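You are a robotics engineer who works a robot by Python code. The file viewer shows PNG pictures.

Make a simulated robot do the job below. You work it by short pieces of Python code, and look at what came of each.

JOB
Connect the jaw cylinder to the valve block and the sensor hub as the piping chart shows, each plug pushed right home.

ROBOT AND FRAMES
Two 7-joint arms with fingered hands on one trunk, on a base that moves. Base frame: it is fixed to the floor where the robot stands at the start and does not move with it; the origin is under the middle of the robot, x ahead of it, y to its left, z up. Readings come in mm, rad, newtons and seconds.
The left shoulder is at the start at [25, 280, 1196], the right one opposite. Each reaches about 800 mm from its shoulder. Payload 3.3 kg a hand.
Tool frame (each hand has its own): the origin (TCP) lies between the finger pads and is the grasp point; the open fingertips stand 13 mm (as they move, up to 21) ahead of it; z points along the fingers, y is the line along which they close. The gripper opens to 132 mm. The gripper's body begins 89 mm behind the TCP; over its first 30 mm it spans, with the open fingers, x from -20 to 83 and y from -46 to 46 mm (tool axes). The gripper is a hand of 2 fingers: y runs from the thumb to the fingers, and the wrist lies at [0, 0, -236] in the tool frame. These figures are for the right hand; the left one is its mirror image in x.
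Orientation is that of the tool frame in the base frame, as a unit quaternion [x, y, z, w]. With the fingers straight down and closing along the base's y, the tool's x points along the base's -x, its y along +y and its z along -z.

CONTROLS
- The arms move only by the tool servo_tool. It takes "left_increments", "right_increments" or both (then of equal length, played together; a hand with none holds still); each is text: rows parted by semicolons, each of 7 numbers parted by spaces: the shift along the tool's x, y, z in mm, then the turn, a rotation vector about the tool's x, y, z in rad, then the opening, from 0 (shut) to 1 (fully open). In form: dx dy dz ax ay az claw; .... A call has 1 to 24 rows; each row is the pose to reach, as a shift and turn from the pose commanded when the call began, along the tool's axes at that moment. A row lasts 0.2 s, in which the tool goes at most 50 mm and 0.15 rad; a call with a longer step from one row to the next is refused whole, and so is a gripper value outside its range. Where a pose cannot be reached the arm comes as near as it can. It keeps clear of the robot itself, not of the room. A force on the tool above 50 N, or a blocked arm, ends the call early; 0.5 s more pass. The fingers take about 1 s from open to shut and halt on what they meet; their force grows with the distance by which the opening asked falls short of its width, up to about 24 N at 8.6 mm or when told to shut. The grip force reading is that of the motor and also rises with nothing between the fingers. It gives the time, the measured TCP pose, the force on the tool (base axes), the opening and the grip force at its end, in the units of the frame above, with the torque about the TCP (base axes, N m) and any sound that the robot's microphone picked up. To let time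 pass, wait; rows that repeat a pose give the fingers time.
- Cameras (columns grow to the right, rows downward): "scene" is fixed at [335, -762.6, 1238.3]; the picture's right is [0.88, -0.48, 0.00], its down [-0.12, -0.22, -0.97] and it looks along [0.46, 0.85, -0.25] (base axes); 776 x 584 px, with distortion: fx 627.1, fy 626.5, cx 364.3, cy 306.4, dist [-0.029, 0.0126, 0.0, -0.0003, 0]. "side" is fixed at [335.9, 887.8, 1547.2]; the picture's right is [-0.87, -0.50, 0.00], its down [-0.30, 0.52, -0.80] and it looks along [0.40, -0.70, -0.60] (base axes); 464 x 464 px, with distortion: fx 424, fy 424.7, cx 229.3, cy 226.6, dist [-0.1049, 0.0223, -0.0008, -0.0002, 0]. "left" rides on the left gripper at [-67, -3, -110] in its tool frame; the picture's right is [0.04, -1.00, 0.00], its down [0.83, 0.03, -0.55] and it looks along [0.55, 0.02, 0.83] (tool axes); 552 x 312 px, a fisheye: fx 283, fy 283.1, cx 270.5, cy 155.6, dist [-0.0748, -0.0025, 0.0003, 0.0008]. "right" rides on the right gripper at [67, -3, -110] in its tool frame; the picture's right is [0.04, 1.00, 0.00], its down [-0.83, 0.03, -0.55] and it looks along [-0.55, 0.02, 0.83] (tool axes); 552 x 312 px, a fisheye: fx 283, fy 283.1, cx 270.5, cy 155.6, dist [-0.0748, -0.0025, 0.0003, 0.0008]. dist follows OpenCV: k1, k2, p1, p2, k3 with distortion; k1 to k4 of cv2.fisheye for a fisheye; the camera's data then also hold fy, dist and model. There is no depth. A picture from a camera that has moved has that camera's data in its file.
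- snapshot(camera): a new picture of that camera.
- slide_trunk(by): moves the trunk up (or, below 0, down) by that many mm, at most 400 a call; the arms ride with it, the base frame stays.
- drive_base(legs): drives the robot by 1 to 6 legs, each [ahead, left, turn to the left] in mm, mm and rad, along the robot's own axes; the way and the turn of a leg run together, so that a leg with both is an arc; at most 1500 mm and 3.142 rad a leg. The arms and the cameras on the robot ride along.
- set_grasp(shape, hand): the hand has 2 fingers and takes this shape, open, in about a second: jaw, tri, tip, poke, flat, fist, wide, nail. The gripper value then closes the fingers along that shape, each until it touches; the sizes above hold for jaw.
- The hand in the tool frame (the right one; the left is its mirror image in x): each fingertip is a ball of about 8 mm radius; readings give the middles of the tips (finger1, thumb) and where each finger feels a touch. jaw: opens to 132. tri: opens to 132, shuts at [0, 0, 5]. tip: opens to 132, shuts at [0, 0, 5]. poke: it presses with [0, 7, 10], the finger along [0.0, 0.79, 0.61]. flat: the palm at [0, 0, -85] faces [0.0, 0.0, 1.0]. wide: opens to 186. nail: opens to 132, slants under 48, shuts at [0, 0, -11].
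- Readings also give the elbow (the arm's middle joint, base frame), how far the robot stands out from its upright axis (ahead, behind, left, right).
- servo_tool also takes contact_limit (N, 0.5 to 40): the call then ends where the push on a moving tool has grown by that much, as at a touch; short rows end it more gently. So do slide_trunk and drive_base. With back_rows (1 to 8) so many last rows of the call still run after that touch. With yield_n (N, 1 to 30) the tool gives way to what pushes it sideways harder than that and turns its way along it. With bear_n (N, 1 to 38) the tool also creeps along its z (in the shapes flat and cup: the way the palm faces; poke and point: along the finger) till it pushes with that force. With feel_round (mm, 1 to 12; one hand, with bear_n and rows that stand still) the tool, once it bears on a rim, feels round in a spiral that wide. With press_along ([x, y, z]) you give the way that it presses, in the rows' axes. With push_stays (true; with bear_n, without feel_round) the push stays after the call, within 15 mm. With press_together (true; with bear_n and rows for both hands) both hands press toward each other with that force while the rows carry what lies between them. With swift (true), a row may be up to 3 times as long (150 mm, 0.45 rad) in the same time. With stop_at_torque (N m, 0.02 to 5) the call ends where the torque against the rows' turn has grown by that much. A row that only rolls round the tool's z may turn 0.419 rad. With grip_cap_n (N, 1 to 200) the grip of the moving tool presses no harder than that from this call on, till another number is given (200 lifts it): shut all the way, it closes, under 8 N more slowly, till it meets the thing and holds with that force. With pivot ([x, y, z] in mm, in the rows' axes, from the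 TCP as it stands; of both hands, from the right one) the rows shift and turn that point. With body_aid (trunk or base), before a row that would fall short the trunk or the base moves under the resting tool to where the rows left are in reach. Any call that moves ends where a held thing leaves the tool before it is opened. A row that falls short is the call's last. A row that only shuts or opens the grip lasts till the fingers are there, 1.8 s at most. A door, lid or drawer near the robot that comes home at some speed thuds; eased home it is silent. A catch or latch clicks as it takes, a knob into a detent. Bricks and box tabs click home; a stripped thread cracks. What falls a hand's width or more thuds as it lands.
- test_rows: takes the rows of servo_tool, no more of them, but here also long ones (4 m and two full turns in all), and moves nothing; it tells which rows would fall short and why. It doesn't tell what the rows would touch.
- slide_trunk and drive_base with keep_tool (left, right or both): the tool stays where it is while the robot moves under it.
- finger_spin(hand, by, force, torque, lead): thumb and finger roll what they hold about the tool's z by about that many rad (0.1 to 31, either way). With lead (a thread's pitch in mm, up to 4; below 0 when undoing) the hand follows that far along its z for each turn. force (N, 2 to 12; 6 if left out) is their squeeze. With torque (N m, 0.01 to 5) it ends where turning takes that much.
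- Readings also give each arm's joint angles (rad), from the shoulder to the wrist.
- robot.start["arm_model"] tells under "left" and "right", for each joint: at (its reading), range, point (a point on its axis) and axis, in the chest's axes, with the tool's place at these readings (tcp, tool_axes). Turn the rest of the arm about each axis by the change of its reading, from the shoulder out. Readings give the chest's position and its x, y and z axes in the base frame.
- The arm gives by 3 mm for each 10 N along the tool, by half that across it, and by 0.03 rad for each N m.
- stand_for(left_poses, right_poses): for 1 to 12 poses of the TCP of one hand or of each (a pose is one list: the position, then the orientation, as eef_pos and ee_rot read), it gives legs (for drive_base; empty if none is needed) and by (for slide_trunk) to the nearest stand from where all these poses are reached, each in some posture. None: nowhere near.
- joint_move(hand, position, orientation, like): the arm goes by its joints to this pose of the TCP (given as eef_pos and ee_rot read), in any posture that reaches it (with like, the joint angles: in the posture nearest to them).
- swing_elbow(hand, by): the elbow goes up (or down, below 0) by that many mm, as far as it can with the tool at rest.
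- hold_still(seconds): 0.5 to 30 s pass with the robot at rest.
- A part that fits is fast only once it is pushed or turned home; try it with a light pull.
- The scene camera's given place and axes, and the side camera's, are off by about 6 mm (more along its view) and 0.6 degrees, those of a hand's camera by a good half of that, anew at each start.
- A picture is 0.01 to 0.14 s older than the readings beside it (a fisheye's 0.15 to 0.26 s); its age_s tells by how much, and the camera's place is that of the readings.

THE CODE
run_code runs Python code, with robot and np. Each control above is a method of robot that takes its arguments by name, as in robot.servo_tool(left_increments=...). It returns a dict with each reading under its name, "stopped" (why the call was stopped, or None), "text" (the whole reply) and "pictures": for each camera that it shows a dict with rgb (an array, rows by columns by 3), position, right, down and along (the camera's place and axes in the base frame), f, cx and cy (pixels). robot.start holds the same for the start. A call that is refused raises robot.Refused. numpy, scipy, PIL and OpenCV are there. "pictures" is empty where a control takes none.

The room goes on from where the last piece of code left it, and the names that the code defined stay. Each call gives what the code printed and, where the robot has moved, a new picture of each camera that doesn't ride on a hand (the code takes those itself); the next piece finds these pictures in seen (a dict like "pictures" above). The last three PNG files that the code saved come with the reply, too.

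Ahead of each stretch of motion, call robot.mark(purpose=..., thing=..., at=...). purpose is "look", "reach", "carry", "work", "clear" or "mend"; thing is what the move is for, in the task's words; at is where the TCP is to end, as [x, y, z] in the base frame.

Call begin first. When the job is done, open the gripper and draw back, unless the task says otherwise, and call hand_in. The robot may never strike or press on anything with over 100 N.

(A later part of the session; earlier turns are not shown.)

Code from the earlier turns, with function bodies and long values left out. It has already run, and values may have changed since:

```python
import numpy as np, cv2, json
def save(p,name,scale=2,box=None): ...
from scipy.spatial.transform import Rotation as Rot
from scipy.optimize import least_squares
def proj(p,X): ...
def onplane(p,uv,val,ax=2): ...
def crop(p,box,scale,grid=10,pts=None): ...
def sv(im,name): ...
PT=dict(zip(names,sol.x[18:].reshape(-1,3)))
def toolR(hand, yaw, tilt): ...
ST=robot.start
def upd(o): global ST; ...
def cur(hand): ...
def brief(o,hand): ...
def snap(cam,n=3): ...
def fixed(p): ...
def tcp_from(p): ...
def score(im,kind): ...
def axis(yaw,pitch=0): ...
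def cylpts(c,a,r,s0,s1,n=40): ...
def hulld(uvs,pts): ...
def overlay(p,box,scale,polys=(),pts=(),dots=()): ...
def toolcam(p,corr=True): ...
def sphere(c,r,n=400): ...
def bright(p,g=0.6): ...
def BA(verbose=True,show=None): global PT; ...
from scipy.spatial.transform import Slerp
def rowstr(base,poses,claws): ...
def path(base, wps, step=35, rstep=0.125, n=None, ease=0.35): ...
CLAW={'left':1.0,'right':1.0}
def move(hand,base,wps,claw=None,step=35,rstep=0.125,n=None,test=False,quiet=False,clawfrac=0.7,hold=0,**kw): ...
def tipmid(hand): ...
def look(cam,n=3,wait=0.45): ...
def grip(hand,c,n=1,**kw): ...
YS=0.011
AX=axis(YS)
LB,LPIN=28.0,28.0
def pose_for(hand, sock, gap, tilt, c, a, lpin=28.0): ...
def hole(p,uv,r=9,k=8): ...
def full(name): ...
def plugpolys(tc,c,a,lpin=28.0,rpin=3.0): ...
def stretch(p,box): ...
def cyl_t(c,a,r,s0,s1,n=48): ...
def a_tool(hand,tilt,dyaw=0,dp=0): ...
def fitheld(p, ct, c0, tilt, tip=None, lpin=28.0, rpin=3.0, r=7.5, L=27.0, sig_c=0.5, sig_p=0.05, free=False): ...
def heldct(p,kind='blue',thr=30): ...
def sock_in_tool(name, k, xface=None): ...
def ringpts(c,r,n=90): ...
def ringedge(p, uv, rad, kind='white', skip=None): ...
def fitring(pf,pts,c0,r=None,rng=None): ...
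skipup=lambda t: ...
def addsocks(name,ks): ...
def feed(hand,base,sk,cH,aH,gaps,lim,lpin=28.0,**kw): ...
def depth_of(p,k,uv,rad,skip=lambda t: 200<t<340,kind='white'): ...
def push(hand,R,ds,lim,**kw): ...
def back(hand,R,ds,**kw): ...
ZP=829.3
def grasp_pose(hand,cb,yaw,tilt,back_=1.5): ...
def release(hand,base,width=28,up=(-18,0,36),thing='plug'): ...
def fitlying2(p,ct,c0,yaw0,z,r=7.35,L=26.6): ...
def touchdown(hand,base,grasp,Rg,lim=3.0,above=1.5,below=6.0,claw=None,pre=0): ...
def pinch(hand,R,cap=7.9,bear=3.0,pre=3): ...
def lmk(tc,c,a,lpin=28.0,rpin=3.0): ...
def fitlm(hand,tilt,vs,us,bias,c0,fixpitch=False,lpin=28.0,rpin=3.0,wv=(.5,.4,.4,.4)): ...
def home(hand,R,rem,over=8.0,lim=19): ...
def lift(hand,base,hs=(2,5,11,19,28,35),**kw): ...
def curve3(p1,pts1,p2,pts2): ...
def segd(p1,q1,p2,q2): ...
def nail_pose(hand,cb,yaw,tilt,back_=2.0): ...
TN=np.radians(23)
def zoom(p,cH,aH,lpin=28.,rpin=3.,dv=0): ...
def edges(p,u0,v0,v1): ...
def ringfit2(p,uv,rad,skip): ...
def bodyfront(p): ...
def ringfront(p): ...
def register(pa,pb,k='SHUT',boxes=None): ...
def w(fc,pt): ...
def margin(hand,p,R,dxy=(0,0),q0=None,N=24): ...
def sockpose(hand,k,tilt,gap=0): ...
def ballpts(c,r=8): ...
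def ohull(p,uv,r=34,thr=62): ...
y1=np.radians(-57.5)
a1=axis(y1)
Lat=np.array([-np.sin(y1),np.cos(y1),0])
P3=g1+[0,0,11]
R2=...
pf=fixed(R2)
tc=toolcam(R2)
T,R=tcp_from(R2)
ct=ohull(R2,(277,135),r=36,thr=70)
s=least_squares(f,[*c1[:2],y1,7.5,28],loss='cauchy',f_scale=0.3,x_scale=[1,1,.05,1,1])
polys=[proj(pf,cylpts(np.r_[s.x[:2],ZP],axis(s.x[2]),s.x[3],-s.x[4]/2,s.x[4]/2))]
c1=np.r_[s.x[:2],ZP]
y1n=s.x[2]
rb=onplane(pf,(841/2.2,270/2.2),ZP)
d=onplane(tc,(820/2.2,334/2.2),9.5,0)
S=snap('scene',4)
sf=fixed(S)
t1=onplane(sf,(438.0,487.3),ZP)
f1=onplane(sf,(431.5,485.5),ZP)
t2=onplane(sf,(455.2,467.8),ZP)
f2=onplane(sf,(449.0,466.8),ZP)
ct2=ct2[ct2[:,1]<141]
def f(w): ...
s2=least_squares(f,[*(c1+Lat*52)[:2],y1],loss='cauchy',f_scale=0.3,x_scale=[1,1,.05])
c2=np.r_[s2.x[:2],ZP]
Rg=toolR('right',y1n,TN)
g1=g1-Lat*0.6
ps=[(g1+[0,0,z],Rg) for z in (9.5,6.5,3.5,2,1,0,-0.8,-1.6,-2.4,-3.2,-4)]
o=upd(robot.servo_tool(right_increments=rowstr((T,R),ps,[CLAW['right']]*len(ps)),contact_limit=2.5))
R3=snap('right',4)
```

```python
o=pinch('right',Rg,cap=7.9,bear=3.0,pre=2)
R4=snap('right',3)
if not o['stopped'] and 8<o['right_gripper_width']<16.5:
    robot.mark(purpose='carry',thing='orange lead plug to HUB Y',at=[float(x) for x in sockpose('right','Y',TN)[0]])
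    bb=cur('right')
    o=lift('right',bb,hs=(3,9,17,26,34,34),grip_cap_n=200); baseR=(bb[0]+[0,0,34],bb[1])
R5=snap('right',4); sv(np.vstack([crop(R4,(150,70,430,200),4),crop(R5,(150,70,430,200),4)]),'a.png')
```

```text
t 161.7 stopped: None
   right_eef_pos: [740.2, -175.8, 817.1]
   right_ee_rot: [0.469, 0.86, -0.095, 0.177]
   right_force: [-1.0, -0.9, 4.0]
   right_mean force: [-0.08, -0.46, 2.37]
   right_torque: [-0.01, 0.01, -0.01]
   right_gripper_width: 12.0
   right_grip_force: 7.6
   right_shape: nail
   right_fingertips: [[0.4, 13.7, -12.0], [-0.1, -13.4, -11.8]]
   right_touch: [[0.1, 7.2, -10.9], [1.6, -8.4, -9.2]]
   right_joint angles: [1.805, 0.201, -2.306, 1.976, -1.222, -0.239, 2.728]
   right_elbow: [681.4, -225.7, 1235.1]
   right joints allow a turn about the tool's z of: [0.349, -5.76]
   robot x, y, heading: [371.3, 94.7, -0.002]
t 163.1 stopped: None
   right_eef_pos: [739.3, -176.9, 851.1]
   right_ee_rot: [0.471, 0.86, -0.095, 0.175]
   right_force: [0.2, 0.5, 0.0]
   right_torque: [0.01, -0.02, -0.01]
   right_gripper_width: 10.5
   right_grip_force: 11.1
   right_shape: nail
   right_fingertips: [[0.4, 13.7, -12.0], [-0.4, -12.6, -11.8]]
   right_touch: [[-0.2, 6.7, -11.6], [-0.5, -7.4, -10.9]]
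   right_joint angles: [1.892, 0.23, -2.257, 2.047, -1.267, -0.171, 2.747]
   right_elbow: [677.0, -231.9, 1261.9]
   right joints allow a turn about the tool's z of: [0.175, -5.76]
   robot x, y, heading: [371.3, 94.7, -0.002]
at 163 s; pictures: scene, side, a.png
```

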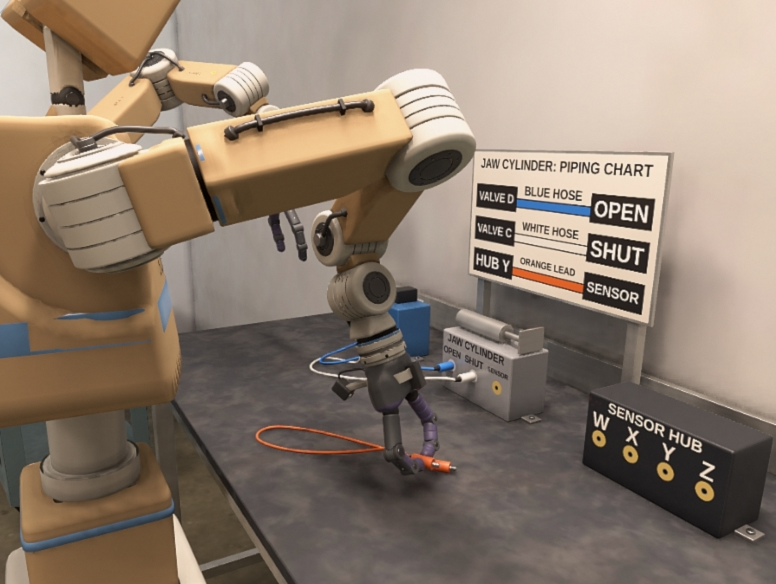

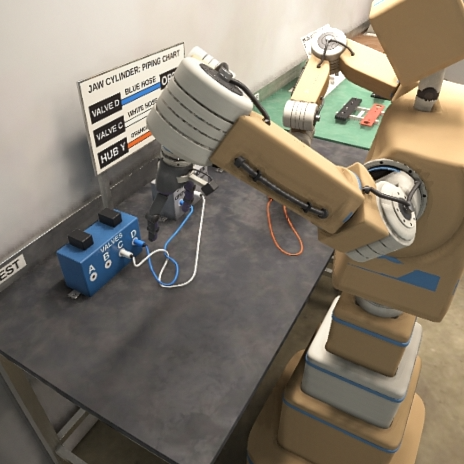

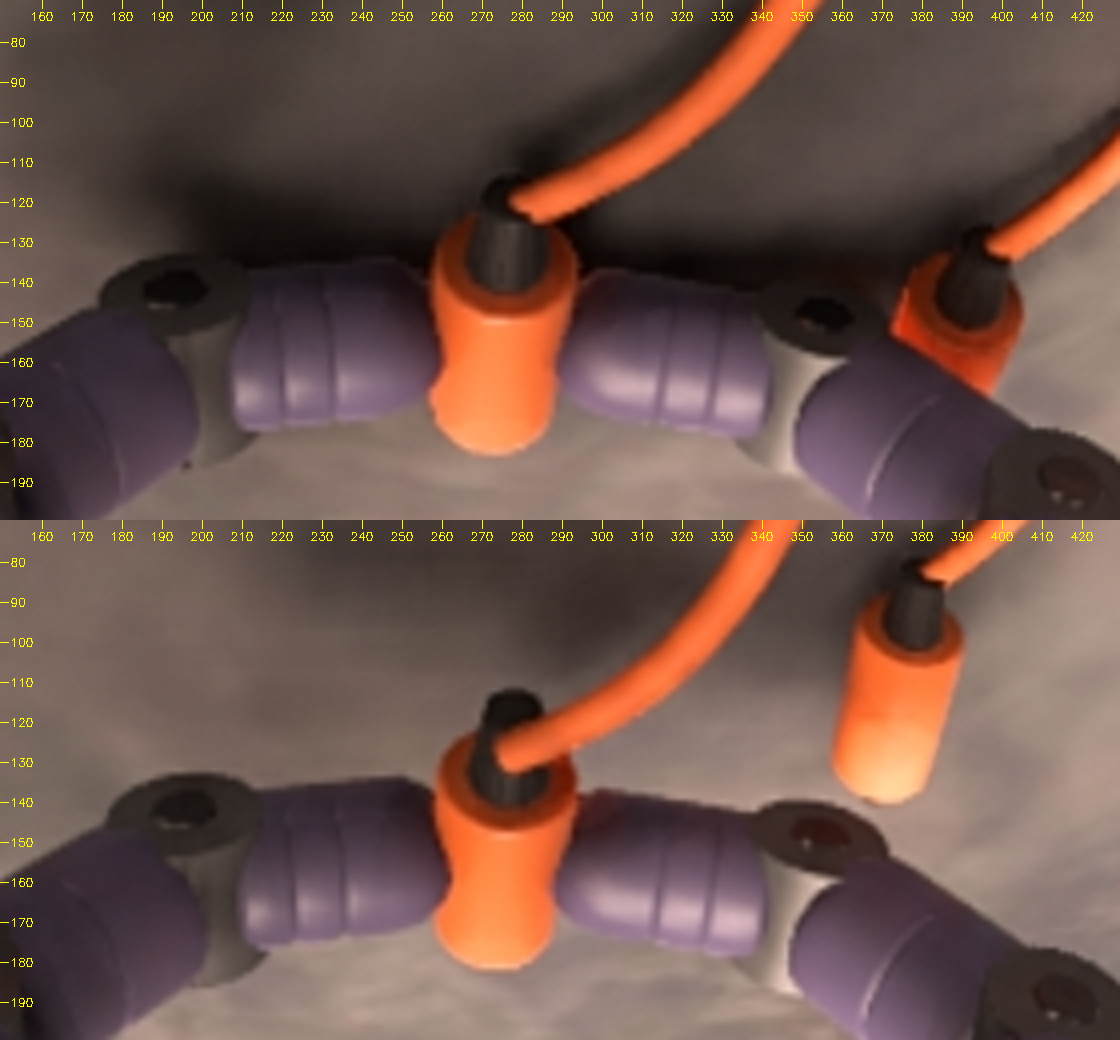

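```python
UPR=toolR('right',0,TN).T@np.array([0,0,1.]); BALL=np.array([0,0,-11.8])
def inhand(p,c0=None,r=7.7,L=26.5,fixp=False,show=None,thr=70,uv=(274,160)):
    tc=toolcam(p); ct=ohull(p,uv,r=42,thr=thr)
    ct=ct[((ct[:,1]<138)|(ct[:,1]>170))&(ct[:,0]<298)&(ct[:,1]>122)]
    def f(v):
        a=a_tool('right',TN,v[3],v[4]); P=cylpts(v[:3],a,r,-L/2,L/2)
        off=(v[:3]-BALL); off=off-a*(off@a)
        return np.r_[hulld(proj(tc,P),ct),(off@UPR)*20,v[4]*(1e3 if fixp else 0)]
    s=least_squares(f,[-2,0,-11,0,0],loss='cauchy',f_scale=0.4,x_scale=[1,1,1,.03,.03]); v=s.x; a=a_tool('right',TN,v[3],v[4])
    if show is not None: show.append(overlay(p,(245,100,305,200),8,[proj(tc,cylpts(v[:3],a,r,-L/2,L/2))],dots=ct))
    return v[:3],a,np.degrees(v[3:]).round(2),np.median(abs(s.fun)).round(2)
R5=snap('right',3); sh=[]
print(inhand(R4,show=sh)); cH,aH,ang,e=inhand(R5,show=sh); print(cH,aH,ang,e)
sv(np.hstack(sh),'b.png')
LP=9.5
pY,RY=pose_for('right',PT['Y']+[-1,1,0],12,TN,cH,a_tool('right',TN,np.radians(ang[0]),0),lpin=LP); print(pY,LB)
mid=(np.array([835,-300,880.]),Slerp([0,1],Rot.from_matrix([baseR[1],RY]))(0.7).as_matrix())
wps=[mid,(pY-AX*20+[0,0,2],RY),(pY,RY)]
o=move('right',baseR,wps,test=True,step=32)
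pE=pose_for('right',PT['Y'],-LP-9,TN,cH,aH,lpin=LP)
o2_=move('right',baseR,wps+[pE],test=True,step=32)
```

```text
(array([ -1.15502758,  -0.98765618, -11.21451742]), array([-0.8920476 , -0.00469447,  0.45191706]), array([-0.27, -3.87]), np.float64(0.1))
[  0.84803372  -0.75993698 -12.19631956] [-0.90561576 -0.01451378  0.42385074] [-0.83 -2.08] 0.08
[ 938.46244492 -347.8880064   859.77370869] 28.0
11 rows: every row is in reach
right fingertips at the last pose, as now bent (base frame): [[933.0, -337.0, 869.0], [933.0, -363.0, 869.0]]
12 rows: every row is in reach
right fingertips at the last pose, as now bent (base frame): [[964.0, -337.0, 869.0], [965.0, -363.0, 869.0]]
at 163 s; pictures: scene, side, b.png
```

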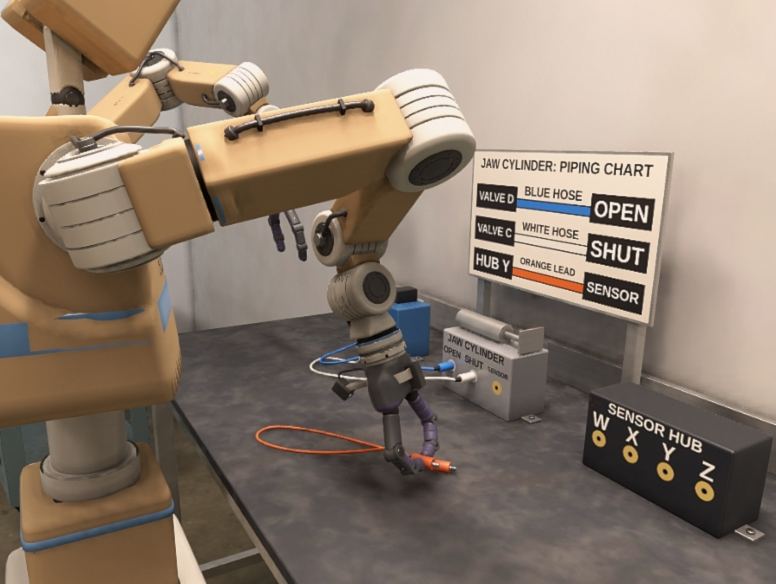

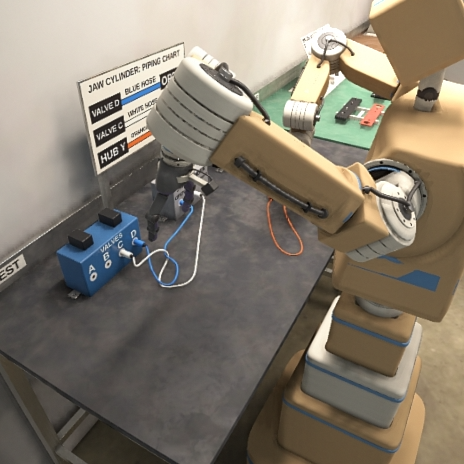

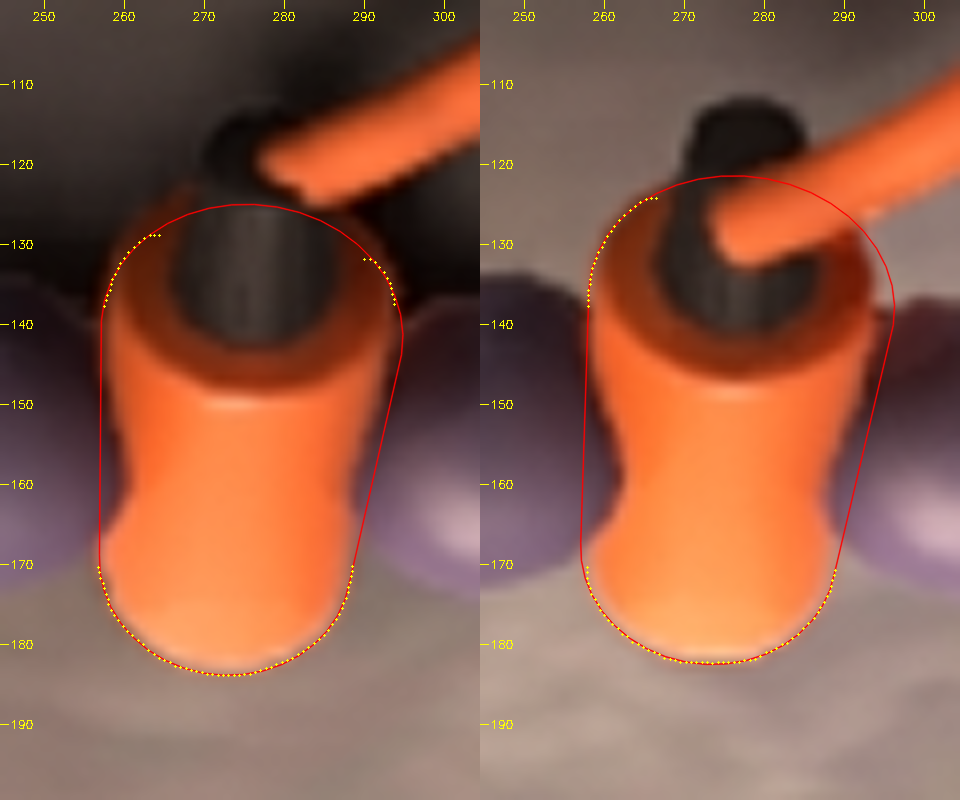

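```python
cH=np.array([-0.5,-0.9,-11.6]); aH=a_tool('right',TN,np.radians(-0.6),0)
pY,RY=pose_for('right',PT['Y']+[-1,1,0],11,TN,cH,aH,lpin=LP)
wps=[mid,(pY-AX*20+[0,0,2],RY),(pY,RY)]
o=move('right',baseR,wps,step=32,hold=2); baseR=(pY,RY)
R6=snap('right',4); S6=snap('scene',6); save(R6,'a.png',2.2)
uv=proj(fixed(S6),PT['Y'])[0]; print(uv); sv(crop(S6,(int(uv[0])-55,int(uv[1])-30,int(uv[0])+25,int(uv[1])+35),14,grid=5),'b.png')
```

```text
13 rows
t 166.0 stopped: None
   right_eef_pos: [937.7, -349.9, 857.7]
   right_ee_rot: [-0.006, 0.98, 0.003, 0.198]
   right_force: [0.7, 0.1, 0.4]
   right_mean force: [-0.14, 0.25, -0.34]
   right_torque: [0.0, 0.0, 0.04]
   right_gripper_width: 9.1
   right_grip_force: 10.8
   right_shape: nail
   right_fingertips: [[-0.2, 12.1, -11.3], [-0.4, -12.6, -11.8]]
   right_touch: [[-0.2, 6.7, -9.9], [-0.3, -7.1, -10.9]]
   right_joint angles: [1.712, 0.754, -2.115, 1.112, -0.806, 0.117, 0.45]
   right_elbow: [622.8, -366.4, 1208.3]
   right joints allow a turn about the tool's z of: [6.283, -3.665]
   robot x, y, heading: [371.3, 94.7, -0.002]
[664.69332885 471.25047275]
at 166 s; pictures: scene, side, a.png, b.png
```

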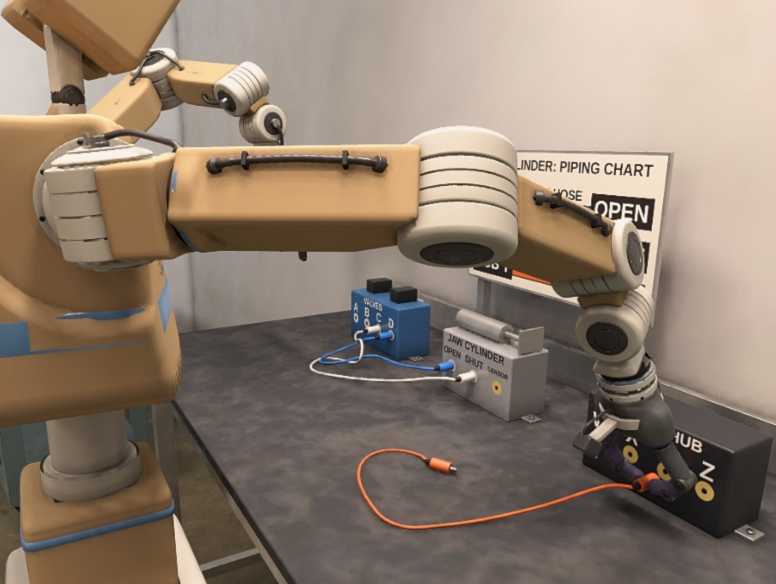

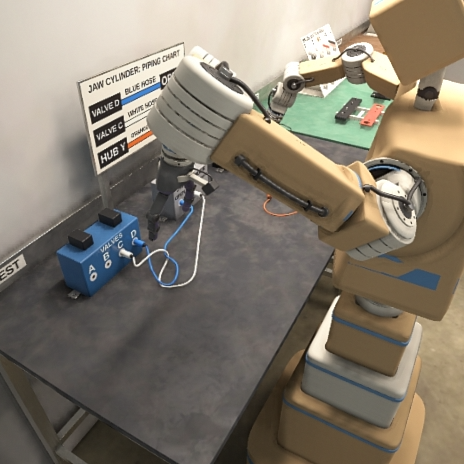

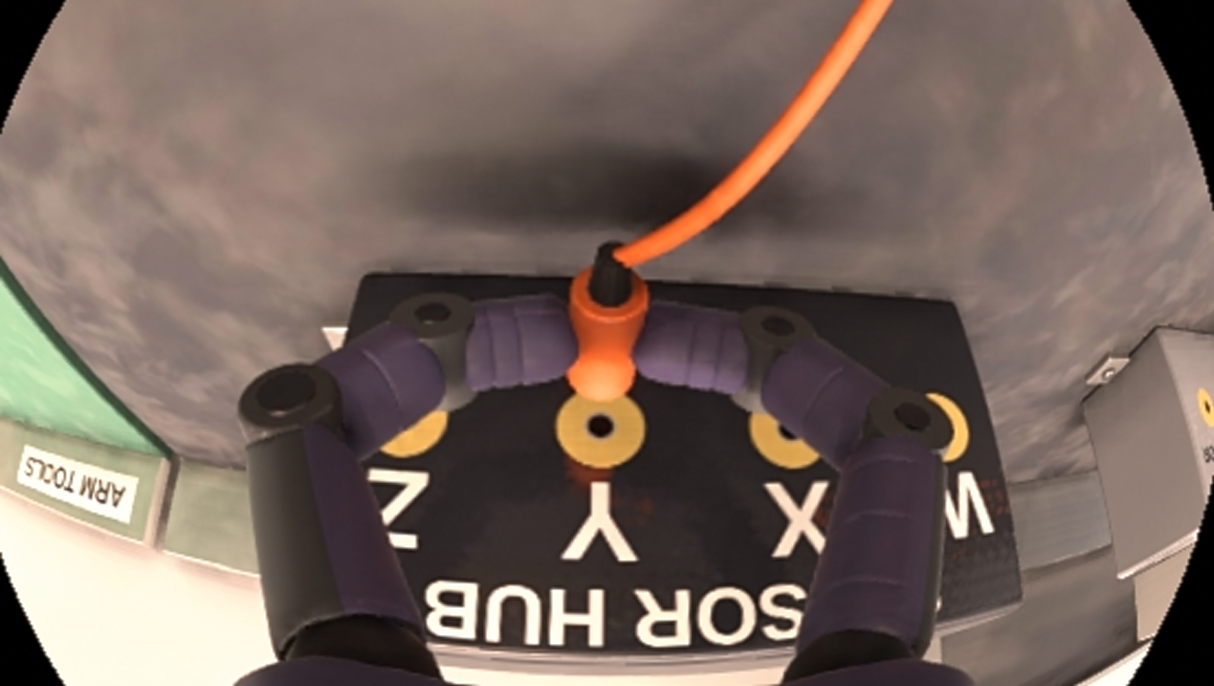

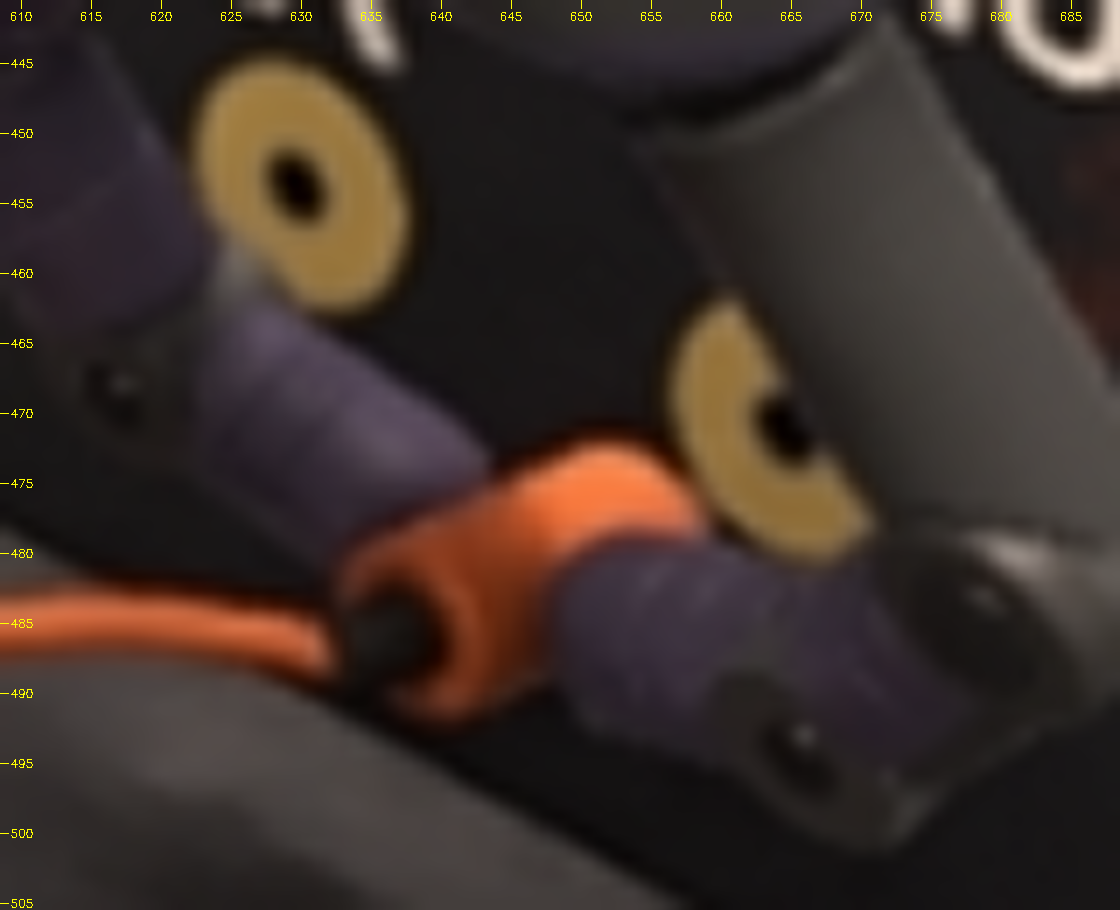

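```python
def goldedge(p,uv,rad,skip=None,sy=0.93):
    w=p['rgb'].astype(np.float32); s=w[...,1]-0.6*w[...,2]; out=[]
    for t in np.linspace(0,2*np.pi,72,endpoint=False):
        if skip is not None and skip(np.degrees(t)): continue
        d=np.array([np.cos(t),np.sin(t)*sy]); rr=np.arange(rad-4,rad+4,0.1); P=(np.array(uv)+np.outer(rr,d)).astype(np.float32)
        lum=cv2.remap(w.mean(2),P[:,0][None],P[:,1][None],cv2.INTER_CUBIC)[0]; v=cv2.remap(s,P[:,0][None],P[:,1][None],cv2.INTER_CUBIC)[0]
        if lum[:8].mean()-lum[-8:].mean()>50: v=lum
        a,b=v[:8].mean(),v[-8:].mean()
        if a-b<20: continue
        i=np.argmax(v<(a+b)/2); out.append(P[i]-d*0.05)
    return np.array(out,float)
pf=fixed(R6); T,R=tcp_from(R6); tc=toolcam(R6)
pts=goldedge(R6,(273,193.8),20,skip=lambda t:215<t<325)
v,e=fitring(pf,pts,PT['Y'],r=11.0); print('ring',v,e,'T',T,pY)
hu,hs=hole(R6,(273,193.5)); print(hu,hs,proj(pf,v[:3]))
for k,uv in [('X',(358.5,195.5))]: print(proj(pf,v[:3]+PT[k]-PT['Y']))
sh=[]; print(inhand(R6,show=sh))
sv(np.hstack([overlay(R6,(245,100,305,220),8,[proj(pf,ringpts(v[:3],11))],dots=pts),cv2.copyMakeBorder(sh[0],0,160,0,0,cv2.BORDER_CONSTANT)]),'a.png')
```

```text
ring [ 965.34211876 -348.53284099  871.89590372   11.        ] 0.07557111212354073 T [ 935.41640901 -348.71637931  858.72238291] [ 937.98941719 -347.79080611  859.79590501]
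(272.47, 193.25) [10.24 11.67] [[272.58022552 193.4065548 ]]
[[359.43893791 194.56847662]]
(array([  8.78375797,  -1.84726513, -32.23432911]), array([-0.70996482,  0.02990453, -0.70360193]), array([ 4.52, 67.68]), np.float64(0.18))
at 166 s; pictures: a.png
```

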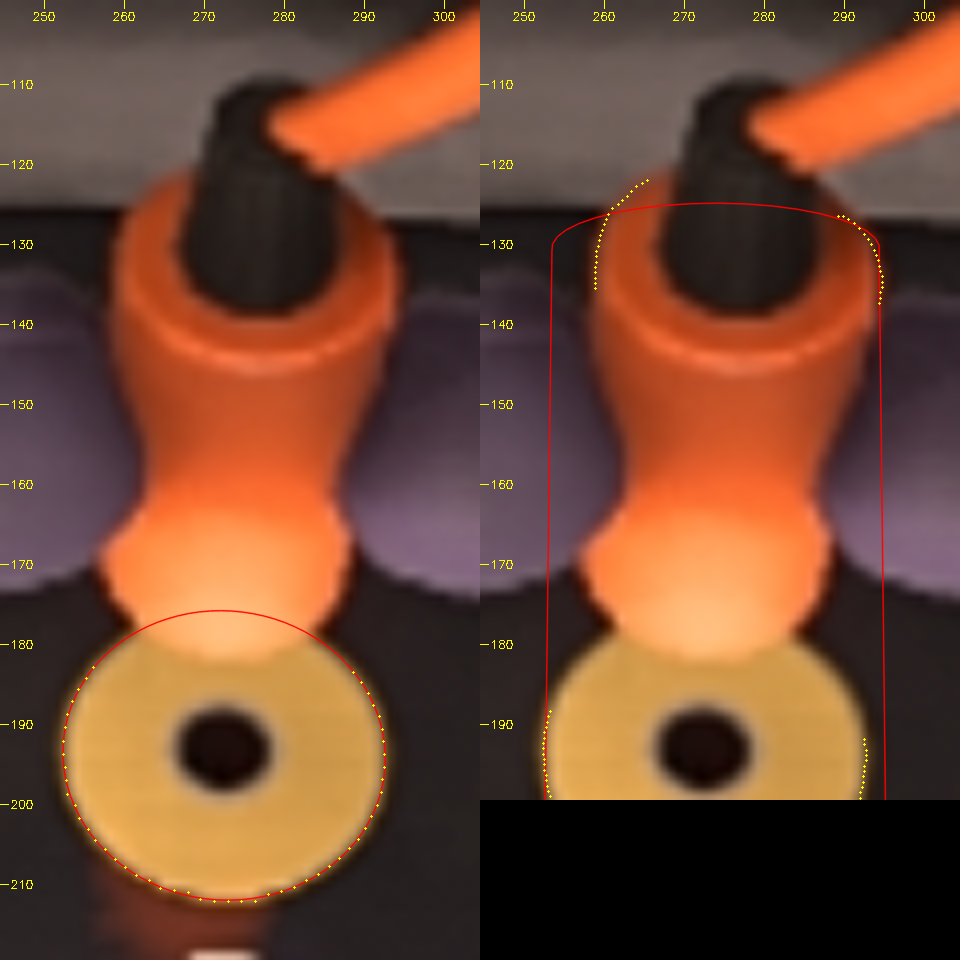

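```python
def oscore(im): w=im.astype(float); return w[...,0]-w[...,1]
def octr(p,uv,r,thr,k=6,opn=2):
    x0=int(uv[0])-r; y0=int(uv[1])-r
    s=cv2.resize(oscore(p['rgb'][y0:y0+2*r+1,x0:x0+2*r+1]),None,fx=k,fy=k,interpolation=cv2.INTER_CUBIC)
    m=cv2.morphologyEx((s>thr).astype(np.uint8),cv2.MORPH_OPEN,cv2.getStructuringElement(cv2.MORPH_ELLIPSE,(opn*k,opn*k)))
    cs,_=cv2.findContours(m,cv2.RETR_EXTERNAL,cv2.CHAIN_APPROX_NONE); q=max(cs,key=cv2.contourArea)[:,0].astype(float)
    return ((q+.5)/k-.5+[x0,y0])[::3]
sf=fixed(S6)
cs=octr(S6,(646,482),22,42,opn=4)
hull=np.abs(hulld(cs,cs))<0.35
cs=cs[hull&(cs[:,0]>632.5)&~((cs[:,0]>644)&(cs[:,1]>477.5))&~((cs[:,0]<637)&(cs[:,1]>483))]
hx,_=hole(S6,(629.7,453.8),r=5); print('X hole',hx,proj(sf,PT['X']),proj(sf,PT['Y']))
offs=np.array(hx)-proj(sf,PT['X'])[0]
hy=proj(sf,PT['Y'])[0]+offs; print('Y hole',hy)
def ridge(p,u,v0,v1,mode):
    w=p['rgb'].astype(np.float32); vv=np.arange(v0,v1,0.05).astype(np.float32); s=w.mean(2) if mode!='R' else w[...,0]
    pr=np.mean([cv2.remap(s,np.full_like(vv,u+du)[None],vv[None],cv2.INTER_CUBIC)[0] for du in (-1,0,1)],0)
    if mode=='peak': return float(vv[np.argmax(pr)])
    return float(vv[np.argmax(np.abs(np.gradient(cv2.GaussianBlur(pr[None],(0,0),8)[0])))])
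for nm,p,dv in [('R4',R4,3.5),('R5',R5,2),('R6',R6,0)]:
    print(nm,'boot base',ridge(p,276.5,136+dv,142+dv,'R'),'rim',ridge(p,276.5,143+dv,148+dv,'peak'),'front',ridge(p,273,179,186,'R'),'top',ridge(p,277,106+dv,112+dv,'R'))
sv(overlay(S6,(620,455,680,500),18,dots=cs,pts=[hy]),'b.png')
```

```text
X hole (629.71, 453.88) [[629.70144399 453.82139518]] [[664.69332885 471.25047275]]
Y hole [664.70188486 471.30907757]
R4 boot base 143.60000610351562 rim 150.25 front 183.35000610351562 top 113.05000305175781
R5 boot base 142.0500030517578 rim 148.5500030517578 front 181.85000610351562 top 111.69999694824219
R6 boot base 139.3000030517578 rim 145.3000030517578 front 182.0 top 109.25
at 166 s; pictures: b.png
```

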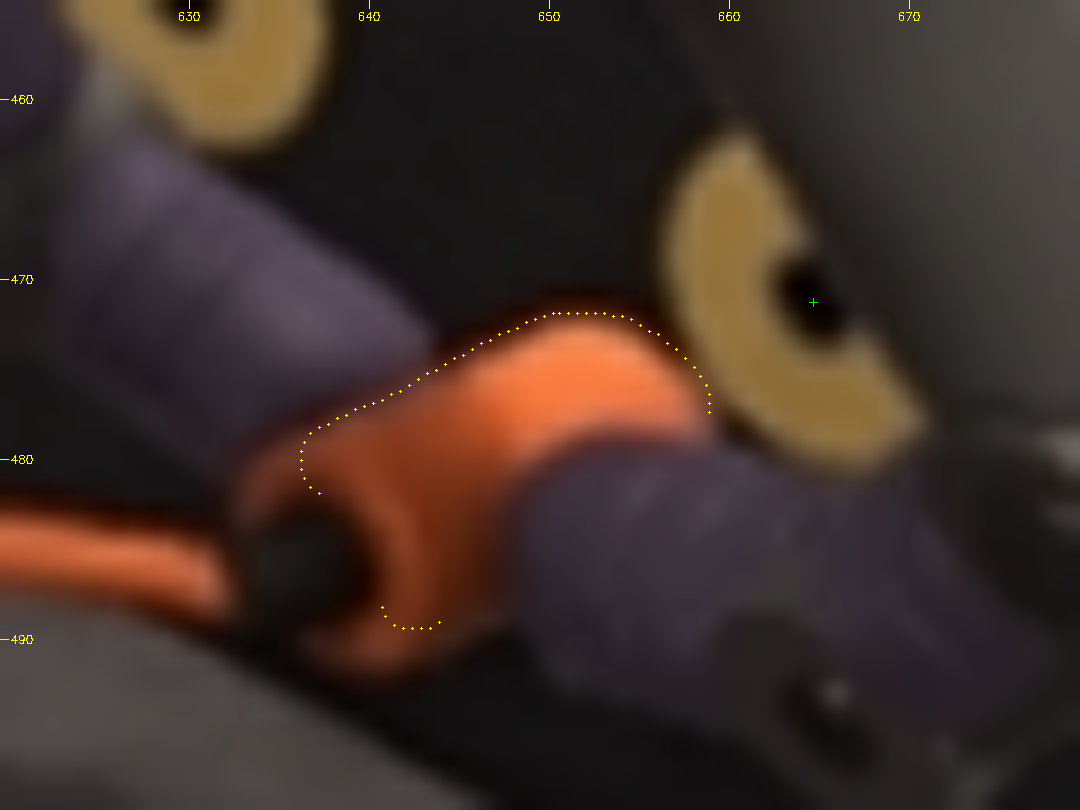

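```python
TCR=toolcam(R6); RB,LBD=7.5,27.0
def circ(c,a,s,r,n=90):
    u=np.cross(a,[0,1.,0]); u/=np.linalg.norm(u); w=np.cross(u,a); t=np.linspace(0,2*np.pi,n,endpoint=False)
    return c+a*s+r*(np.outer(np.cos(t),u)+np.outer(np.sin(t),w))
def olm(c,a):
    top=proj(TCR,circ(c,a,-23,3.0)); bb=proj(TCR,circ(c,a,-14,4.2)); rim=proj(TCR,circ(c,a,-13.6,7.1)); fr=proj(TCR,circ(c,a,13.5,7.3))
    return np.array([top[:,1].min(),bb[:,1].max(),rim[:,1].max(),fr[:,1].max()]),np.array([(rim[:,0].min()+rim[:,0].max())/2,(fr[:,0].min()+fr[:,0].max())/2])
def umid(p,v,kind='R'):
    w=p['rgb'].astype(np.float32); uu=np.arange(250,302,0.1).astype(np.float32); s=w[...,0]
    pr=np.mean([cv2.remap(s,uu[None],np.full_like(uu,v+d)[None],cv2.INTER_CUBIC)[0] for d in (-.5,.5)],0); g=np.gradient(cv2.GaussianBlur(pr[None],(0,0),5)[0])
    l=uu[:150][np.argmax(g[:150])]; r=uu[350:][np.argmin(g[350:])]; return float((l+r)/2),float(r-l)
print('R4',umid(R4,139),umid(R4,171),'R6',umid(R6,134),umid(R6,170))
# reference: on the table, level, axis at ball height
a0=a_tool('right',TN); v4=np.array([113.05,143.6,150.25,183.35])
s=least_squares(lambda v:(olm(BALL+a0*v[0],a0)[0]-v4),[2.0]); BO=-s.fun; print('ref along',s.x,'bias',BO)
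def joint(p,vs,us,ring,S=None,spts=None,sk='Y',zprior=(-0.4,0.7),rr=0.06):
    pf=fixed(p); T,R=tcp_from(p)
    def f(v):
        a=a_tool('right',TN,v[3],v[4]); c=v[:3]; m,u=olm(c,a); sw=T+R@v[5:8]
        off=c-BALL; off=off-a*(off@a)
        r=[np.nan_to_num((m+BO-vs)/0.35),(u-us)/0.3,[(off@UPR-zprior[0])/zprior[1]],hulld(proj(pf,ringpts(sw,v[8])),ring)/0.5,[(v[8]-11)/rr]]
        if S is not None:
            cw=PT[sk]+R@(c-v[5:8]); r.append(hulld(proj(fixed(S),cylpts(cw,R@a,v[9],-13.6,13.6))+offs,spts)/0.5)
        r.append([(v[9]-7.4)/0.3])
        return np.concatenate(r)
    s=least_squares(f,np.r_[BALL+a0*2,0,0,R.T@(PT[sk]-T),11,7.4],x_scale=[1,1,1,.03,.03,1,1,1,.1,.1]); v=s.x; a=a_tool('right',TN,v[3],v[4])
    tip=v[:3]+a*(13.7+LP); d=R@(v[5:8]-tip); Y_=np.cross([0,0,1.],AX)
    aw=R@a
    print('c',v[:3].round(2),'ang',np.degrees(v[3:5]).round(2),'world yaw/pitch',np.degrees([np.arctan2(aw[1],aw[0])-YS,np.arcsin(aw[2])]).round(2),'tip->hole gap/left/up',np.round([d@AX,d@Y_,d[2]],2),'r',v[8:].round(2),'res',s.fun[:7].round(1))
    return v[:3],a,T+R@v[5:8]
spts=np.array([(636.2,478.9),(641.7,476.6),(647.3,473.7),(651.7,472.3),(655.6,473.7),(658.4,477.3),(632.7,482.6),(633.9,480.3),(637.3,490.9),(640.3,491.8),(644.5,489.9),(646.7,488.8)])
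vs=np.array([109.25,139.3,145.3,182.0]); us=np.array([umid(R6,134)[0],umid(R6,170)[0]])
joint(R6,vs,us,pts); joint(R6,vs,us,pts,S6,spts,rr=1.0); cH,aH,sk=joint(R6,vs,us,pts,S6,spts)
T,R=tcp_from(R6); cw=PT['Y']+(T+R@cH-sk)
sv(overlay(S6,(620,455,680,500),18,[proj(sf,cylpts(cw,R@aH,7.4,-13.6,13.6))],dots=spts,pts=[hy]),'b.png')
```

```text
R4 (275.79998779296875, 36.0) (272.70001220703125, 30.600006103515625) R6 (276.5, 35.4000244140625) (272.75, 30.70001220703125)
ref along [-0.85393678] bias [-1.10052221  0.47528947  0.43534876  0.56313786]
c [  1.    -0.97 -10.77] ang [-0.41  3.23] world yaw/pitch [-0.45  3.  ] tip->hole gap/left/up [11.82  1.04  2.44] r [11.   7.4] res [-1.1  0.1  1.   0.2  0.  -0.  -1.3]
c [  0.96  -0.97 -10.76] ang [-0.4   3.33] world yaw/pitch [-0.44  3.1 ] tip->hole gap/left/up [11.43  1.02  2.56] r [10.97  7.32] res [-1.1  0.1  1.   0.4 -0.   0.  -1.3]
c [  0.89  -0.96 -10.66] ang [-0.41  3.4 ] world yaw/pitch [-0.44  3.17] tip->hole gap/left/up [11.49  1.02  2.51] r [10.99  7.32] res [-1.   0.1  0.9  0.4 -0.   0.  -1.4]
at 166 s; pictures: b.png
```

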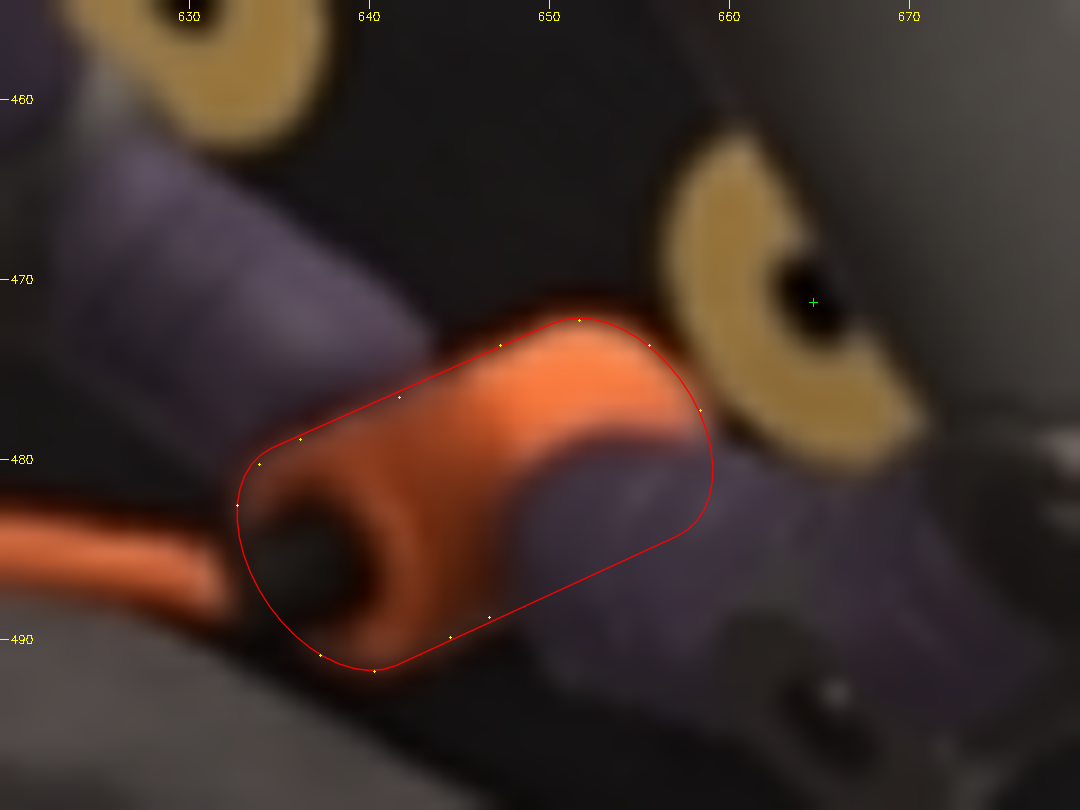

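```python
LP2=LP-0.3
p1,R1_=pose_for('right',sk,2.5,TN,cH,aH,lpin=LP2); print(p1,T)
o=move('right',(T,R),[(p1,R1_),(p1+AX*21,R1_)],test=True,step=6)
if 'every row is in reach' in o['text']:
    o=move('right',(T,R),[(p1-AX*3.5,R1_),(p1,R1_)],step=6,n=3,hold=2,contact_limit=3.5); baseR=(p1,R1_)
    R7=snap('right',4); S7=snap('scene',6)
    sv(crop(R7,(245,100,305,220),8),'a.png'); sv(overlay(S7,(625,452,685,497),18,pts=[hy]),'b.png')
```

```text
[ 943.82388267 -347.77891832  862.25143538] [ 935.41640901 -348.71637931  858.72238291]
7 rows: every row is in reach
right fingertips at the last pose, as now bent (base frame): [[963.0, -336.0, 872.0], [963.0, -361.0, 873.0]]
5 rows
t 167.7 stopped: None
   right_eef_pos: [947.2, -348.6, 861.5]
   right_ee_rot: [-0.012, 0.985, 0.001, 0.17]
   right_force: [0.5, 0.0, -0.6]
   right_mean force: [-0.14, 0.06, -0.08]
   right_torque: [0.0, 0.01, -0.04]
   right_gripper_width: 9.1
   right_grip_force: 10.9
   right_shape: nail
   right_fingertips: [[-0.2, 12.1, -11.3], [-0.4, -12.6, -11.8]]
   right_touch: [[0.1, 6.6, -11.3], [0.2, -7.1, -11.7]]
   right_joint angles: [1.705, 0.649, -2.147, 0.927, -0.86, 0.251, 0.401]
   right_elbow: [638.2, -342.3, 1203.8]
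   right joints allow a turn about the tool's z of: [6.283, -3.665]
   robot x, y, heading: [371.3, 94.7, -0.002]
at 168 s; pictures: scene, side, a.png, b.png
```

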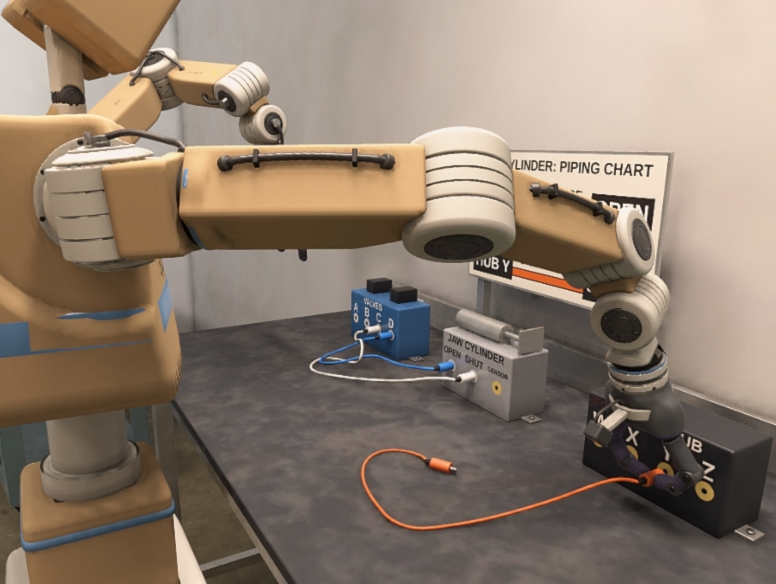

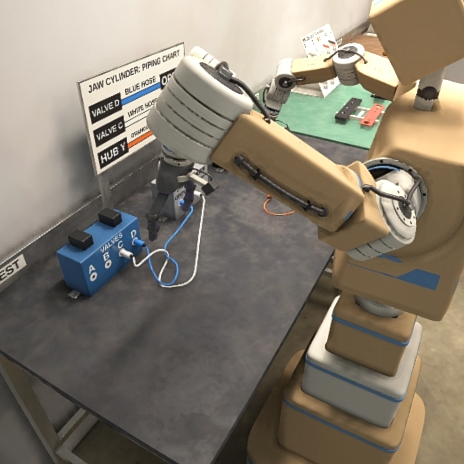

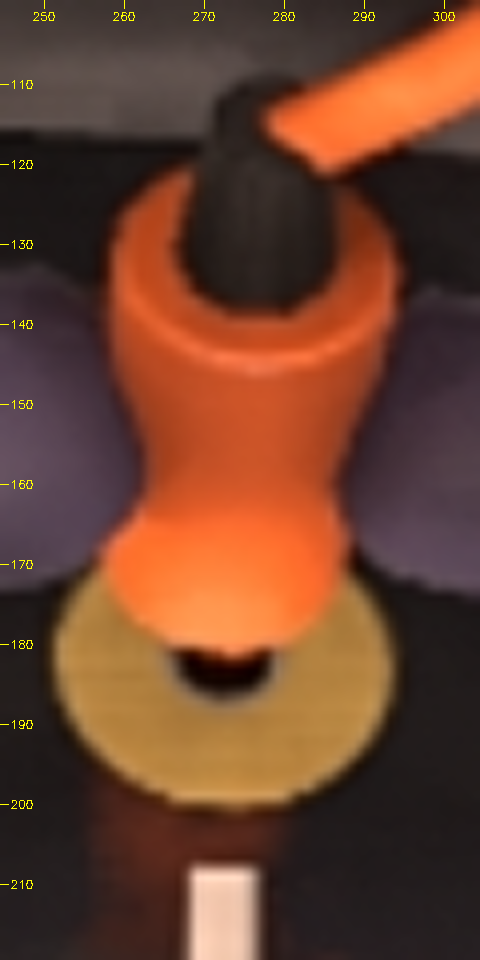

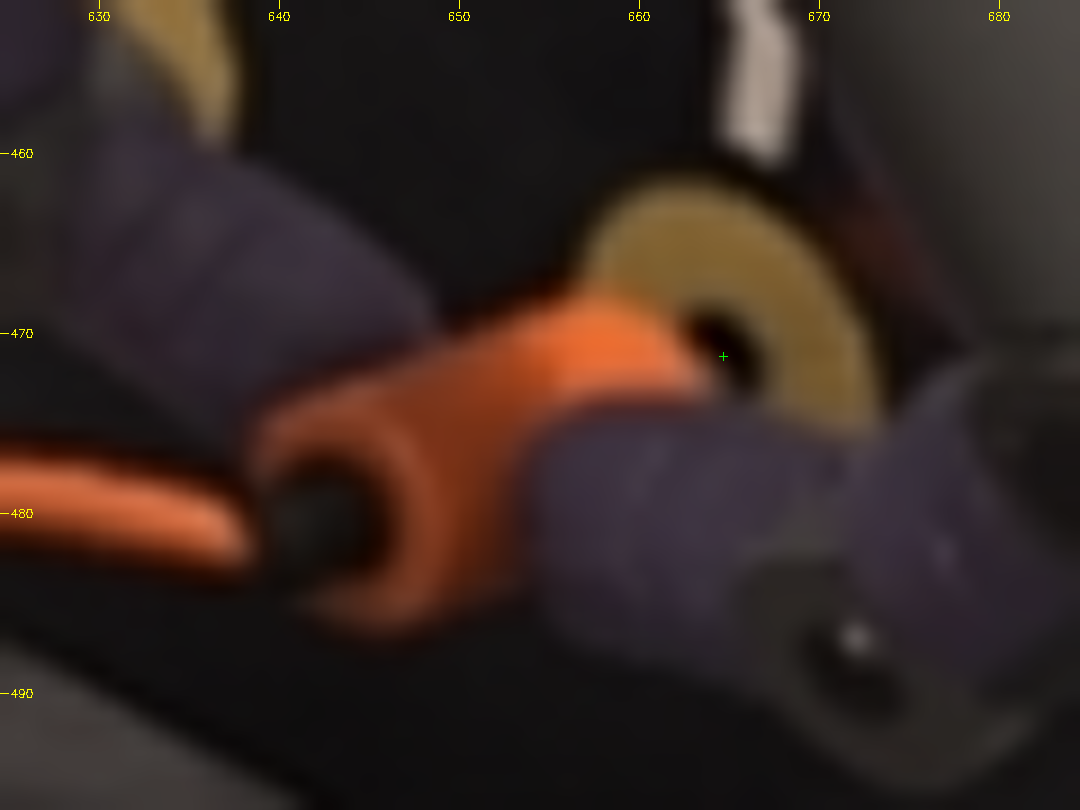

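```python
def marks(p,dv=0): return np.array([ridge(p,277,106+dv,112+dv,'R'),ridge(p,276.5,136+dv,142+dv,'R'),ridge(p,276.5,143+dv,148+dv,'peak'),ridge(p,273,178,185,'R')])
vs=marks(R7); us=np.array([umid(R7,134)[0],umid(R7,168)[0]]); print(vs,us)
pts7=goldedge(R7,(272.5,181.5),20.7,skip=lambda t:200<t<340)
cv=lambda X,Y:(625+X/18-.5,452+Y/18-.5)
spts7=np.array([cv(*q) for q in [(310,398),(400,368),(500,327),(595,295),(660,322),(247,455),(265,418),(330,617),(380,635),(450,608),(500,590)]])
joint(R7,vs,us,pts7); cH,aH,sk=joint(R7,vs,us,pts7,S7,spts7)
T,R=tcp_from(R7); cw=PT['Y']+(T+R@cH-sk)
sv(overlay(S7,(625,452,685,497),18,[proj(sf,cylpts(cw,R@aH,7.4,-13.6,13.6))],dots=spts7,pts=[hy]),'b.png')
sv(overlay(R7,(245,100,305,220),8,[proj(fixed(R7),ringpts(sk,11)),proj(TCR,cylpts(cH,aH,7.4,-13.6,13.6)),proj(TCR,cylpts(cH,aH,2,13.6,23.2))],dots=pts7),'a.png')
```

```text
[108.94999695 139.1499939  145.25       181.6000061 ] [276.29998779 272.95001221]
c [  1.36  -0.99 -11.03] ang [-0.03  2.69] world yaw/pitch [ 0.74 -0.8 ] tip->hole gap/left/up [3.09 0.46 0.02] r [11.   7.4] res [-1.   0.1  0.9  0.2  0.  -0.  -1.1]
c [  1.05  -0.97 -10.59] ang [-0.06  2.96] world yaw/pitch [ 0.71 -0.53] tip->hole gap/left/up [2.26 0.44 0.44] r [10.98  7.49] res [-0.7 -0.   0.6  0.2 -0.  -0.1 -1.6]
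at 168 s; pictures: b.png, a.png
```

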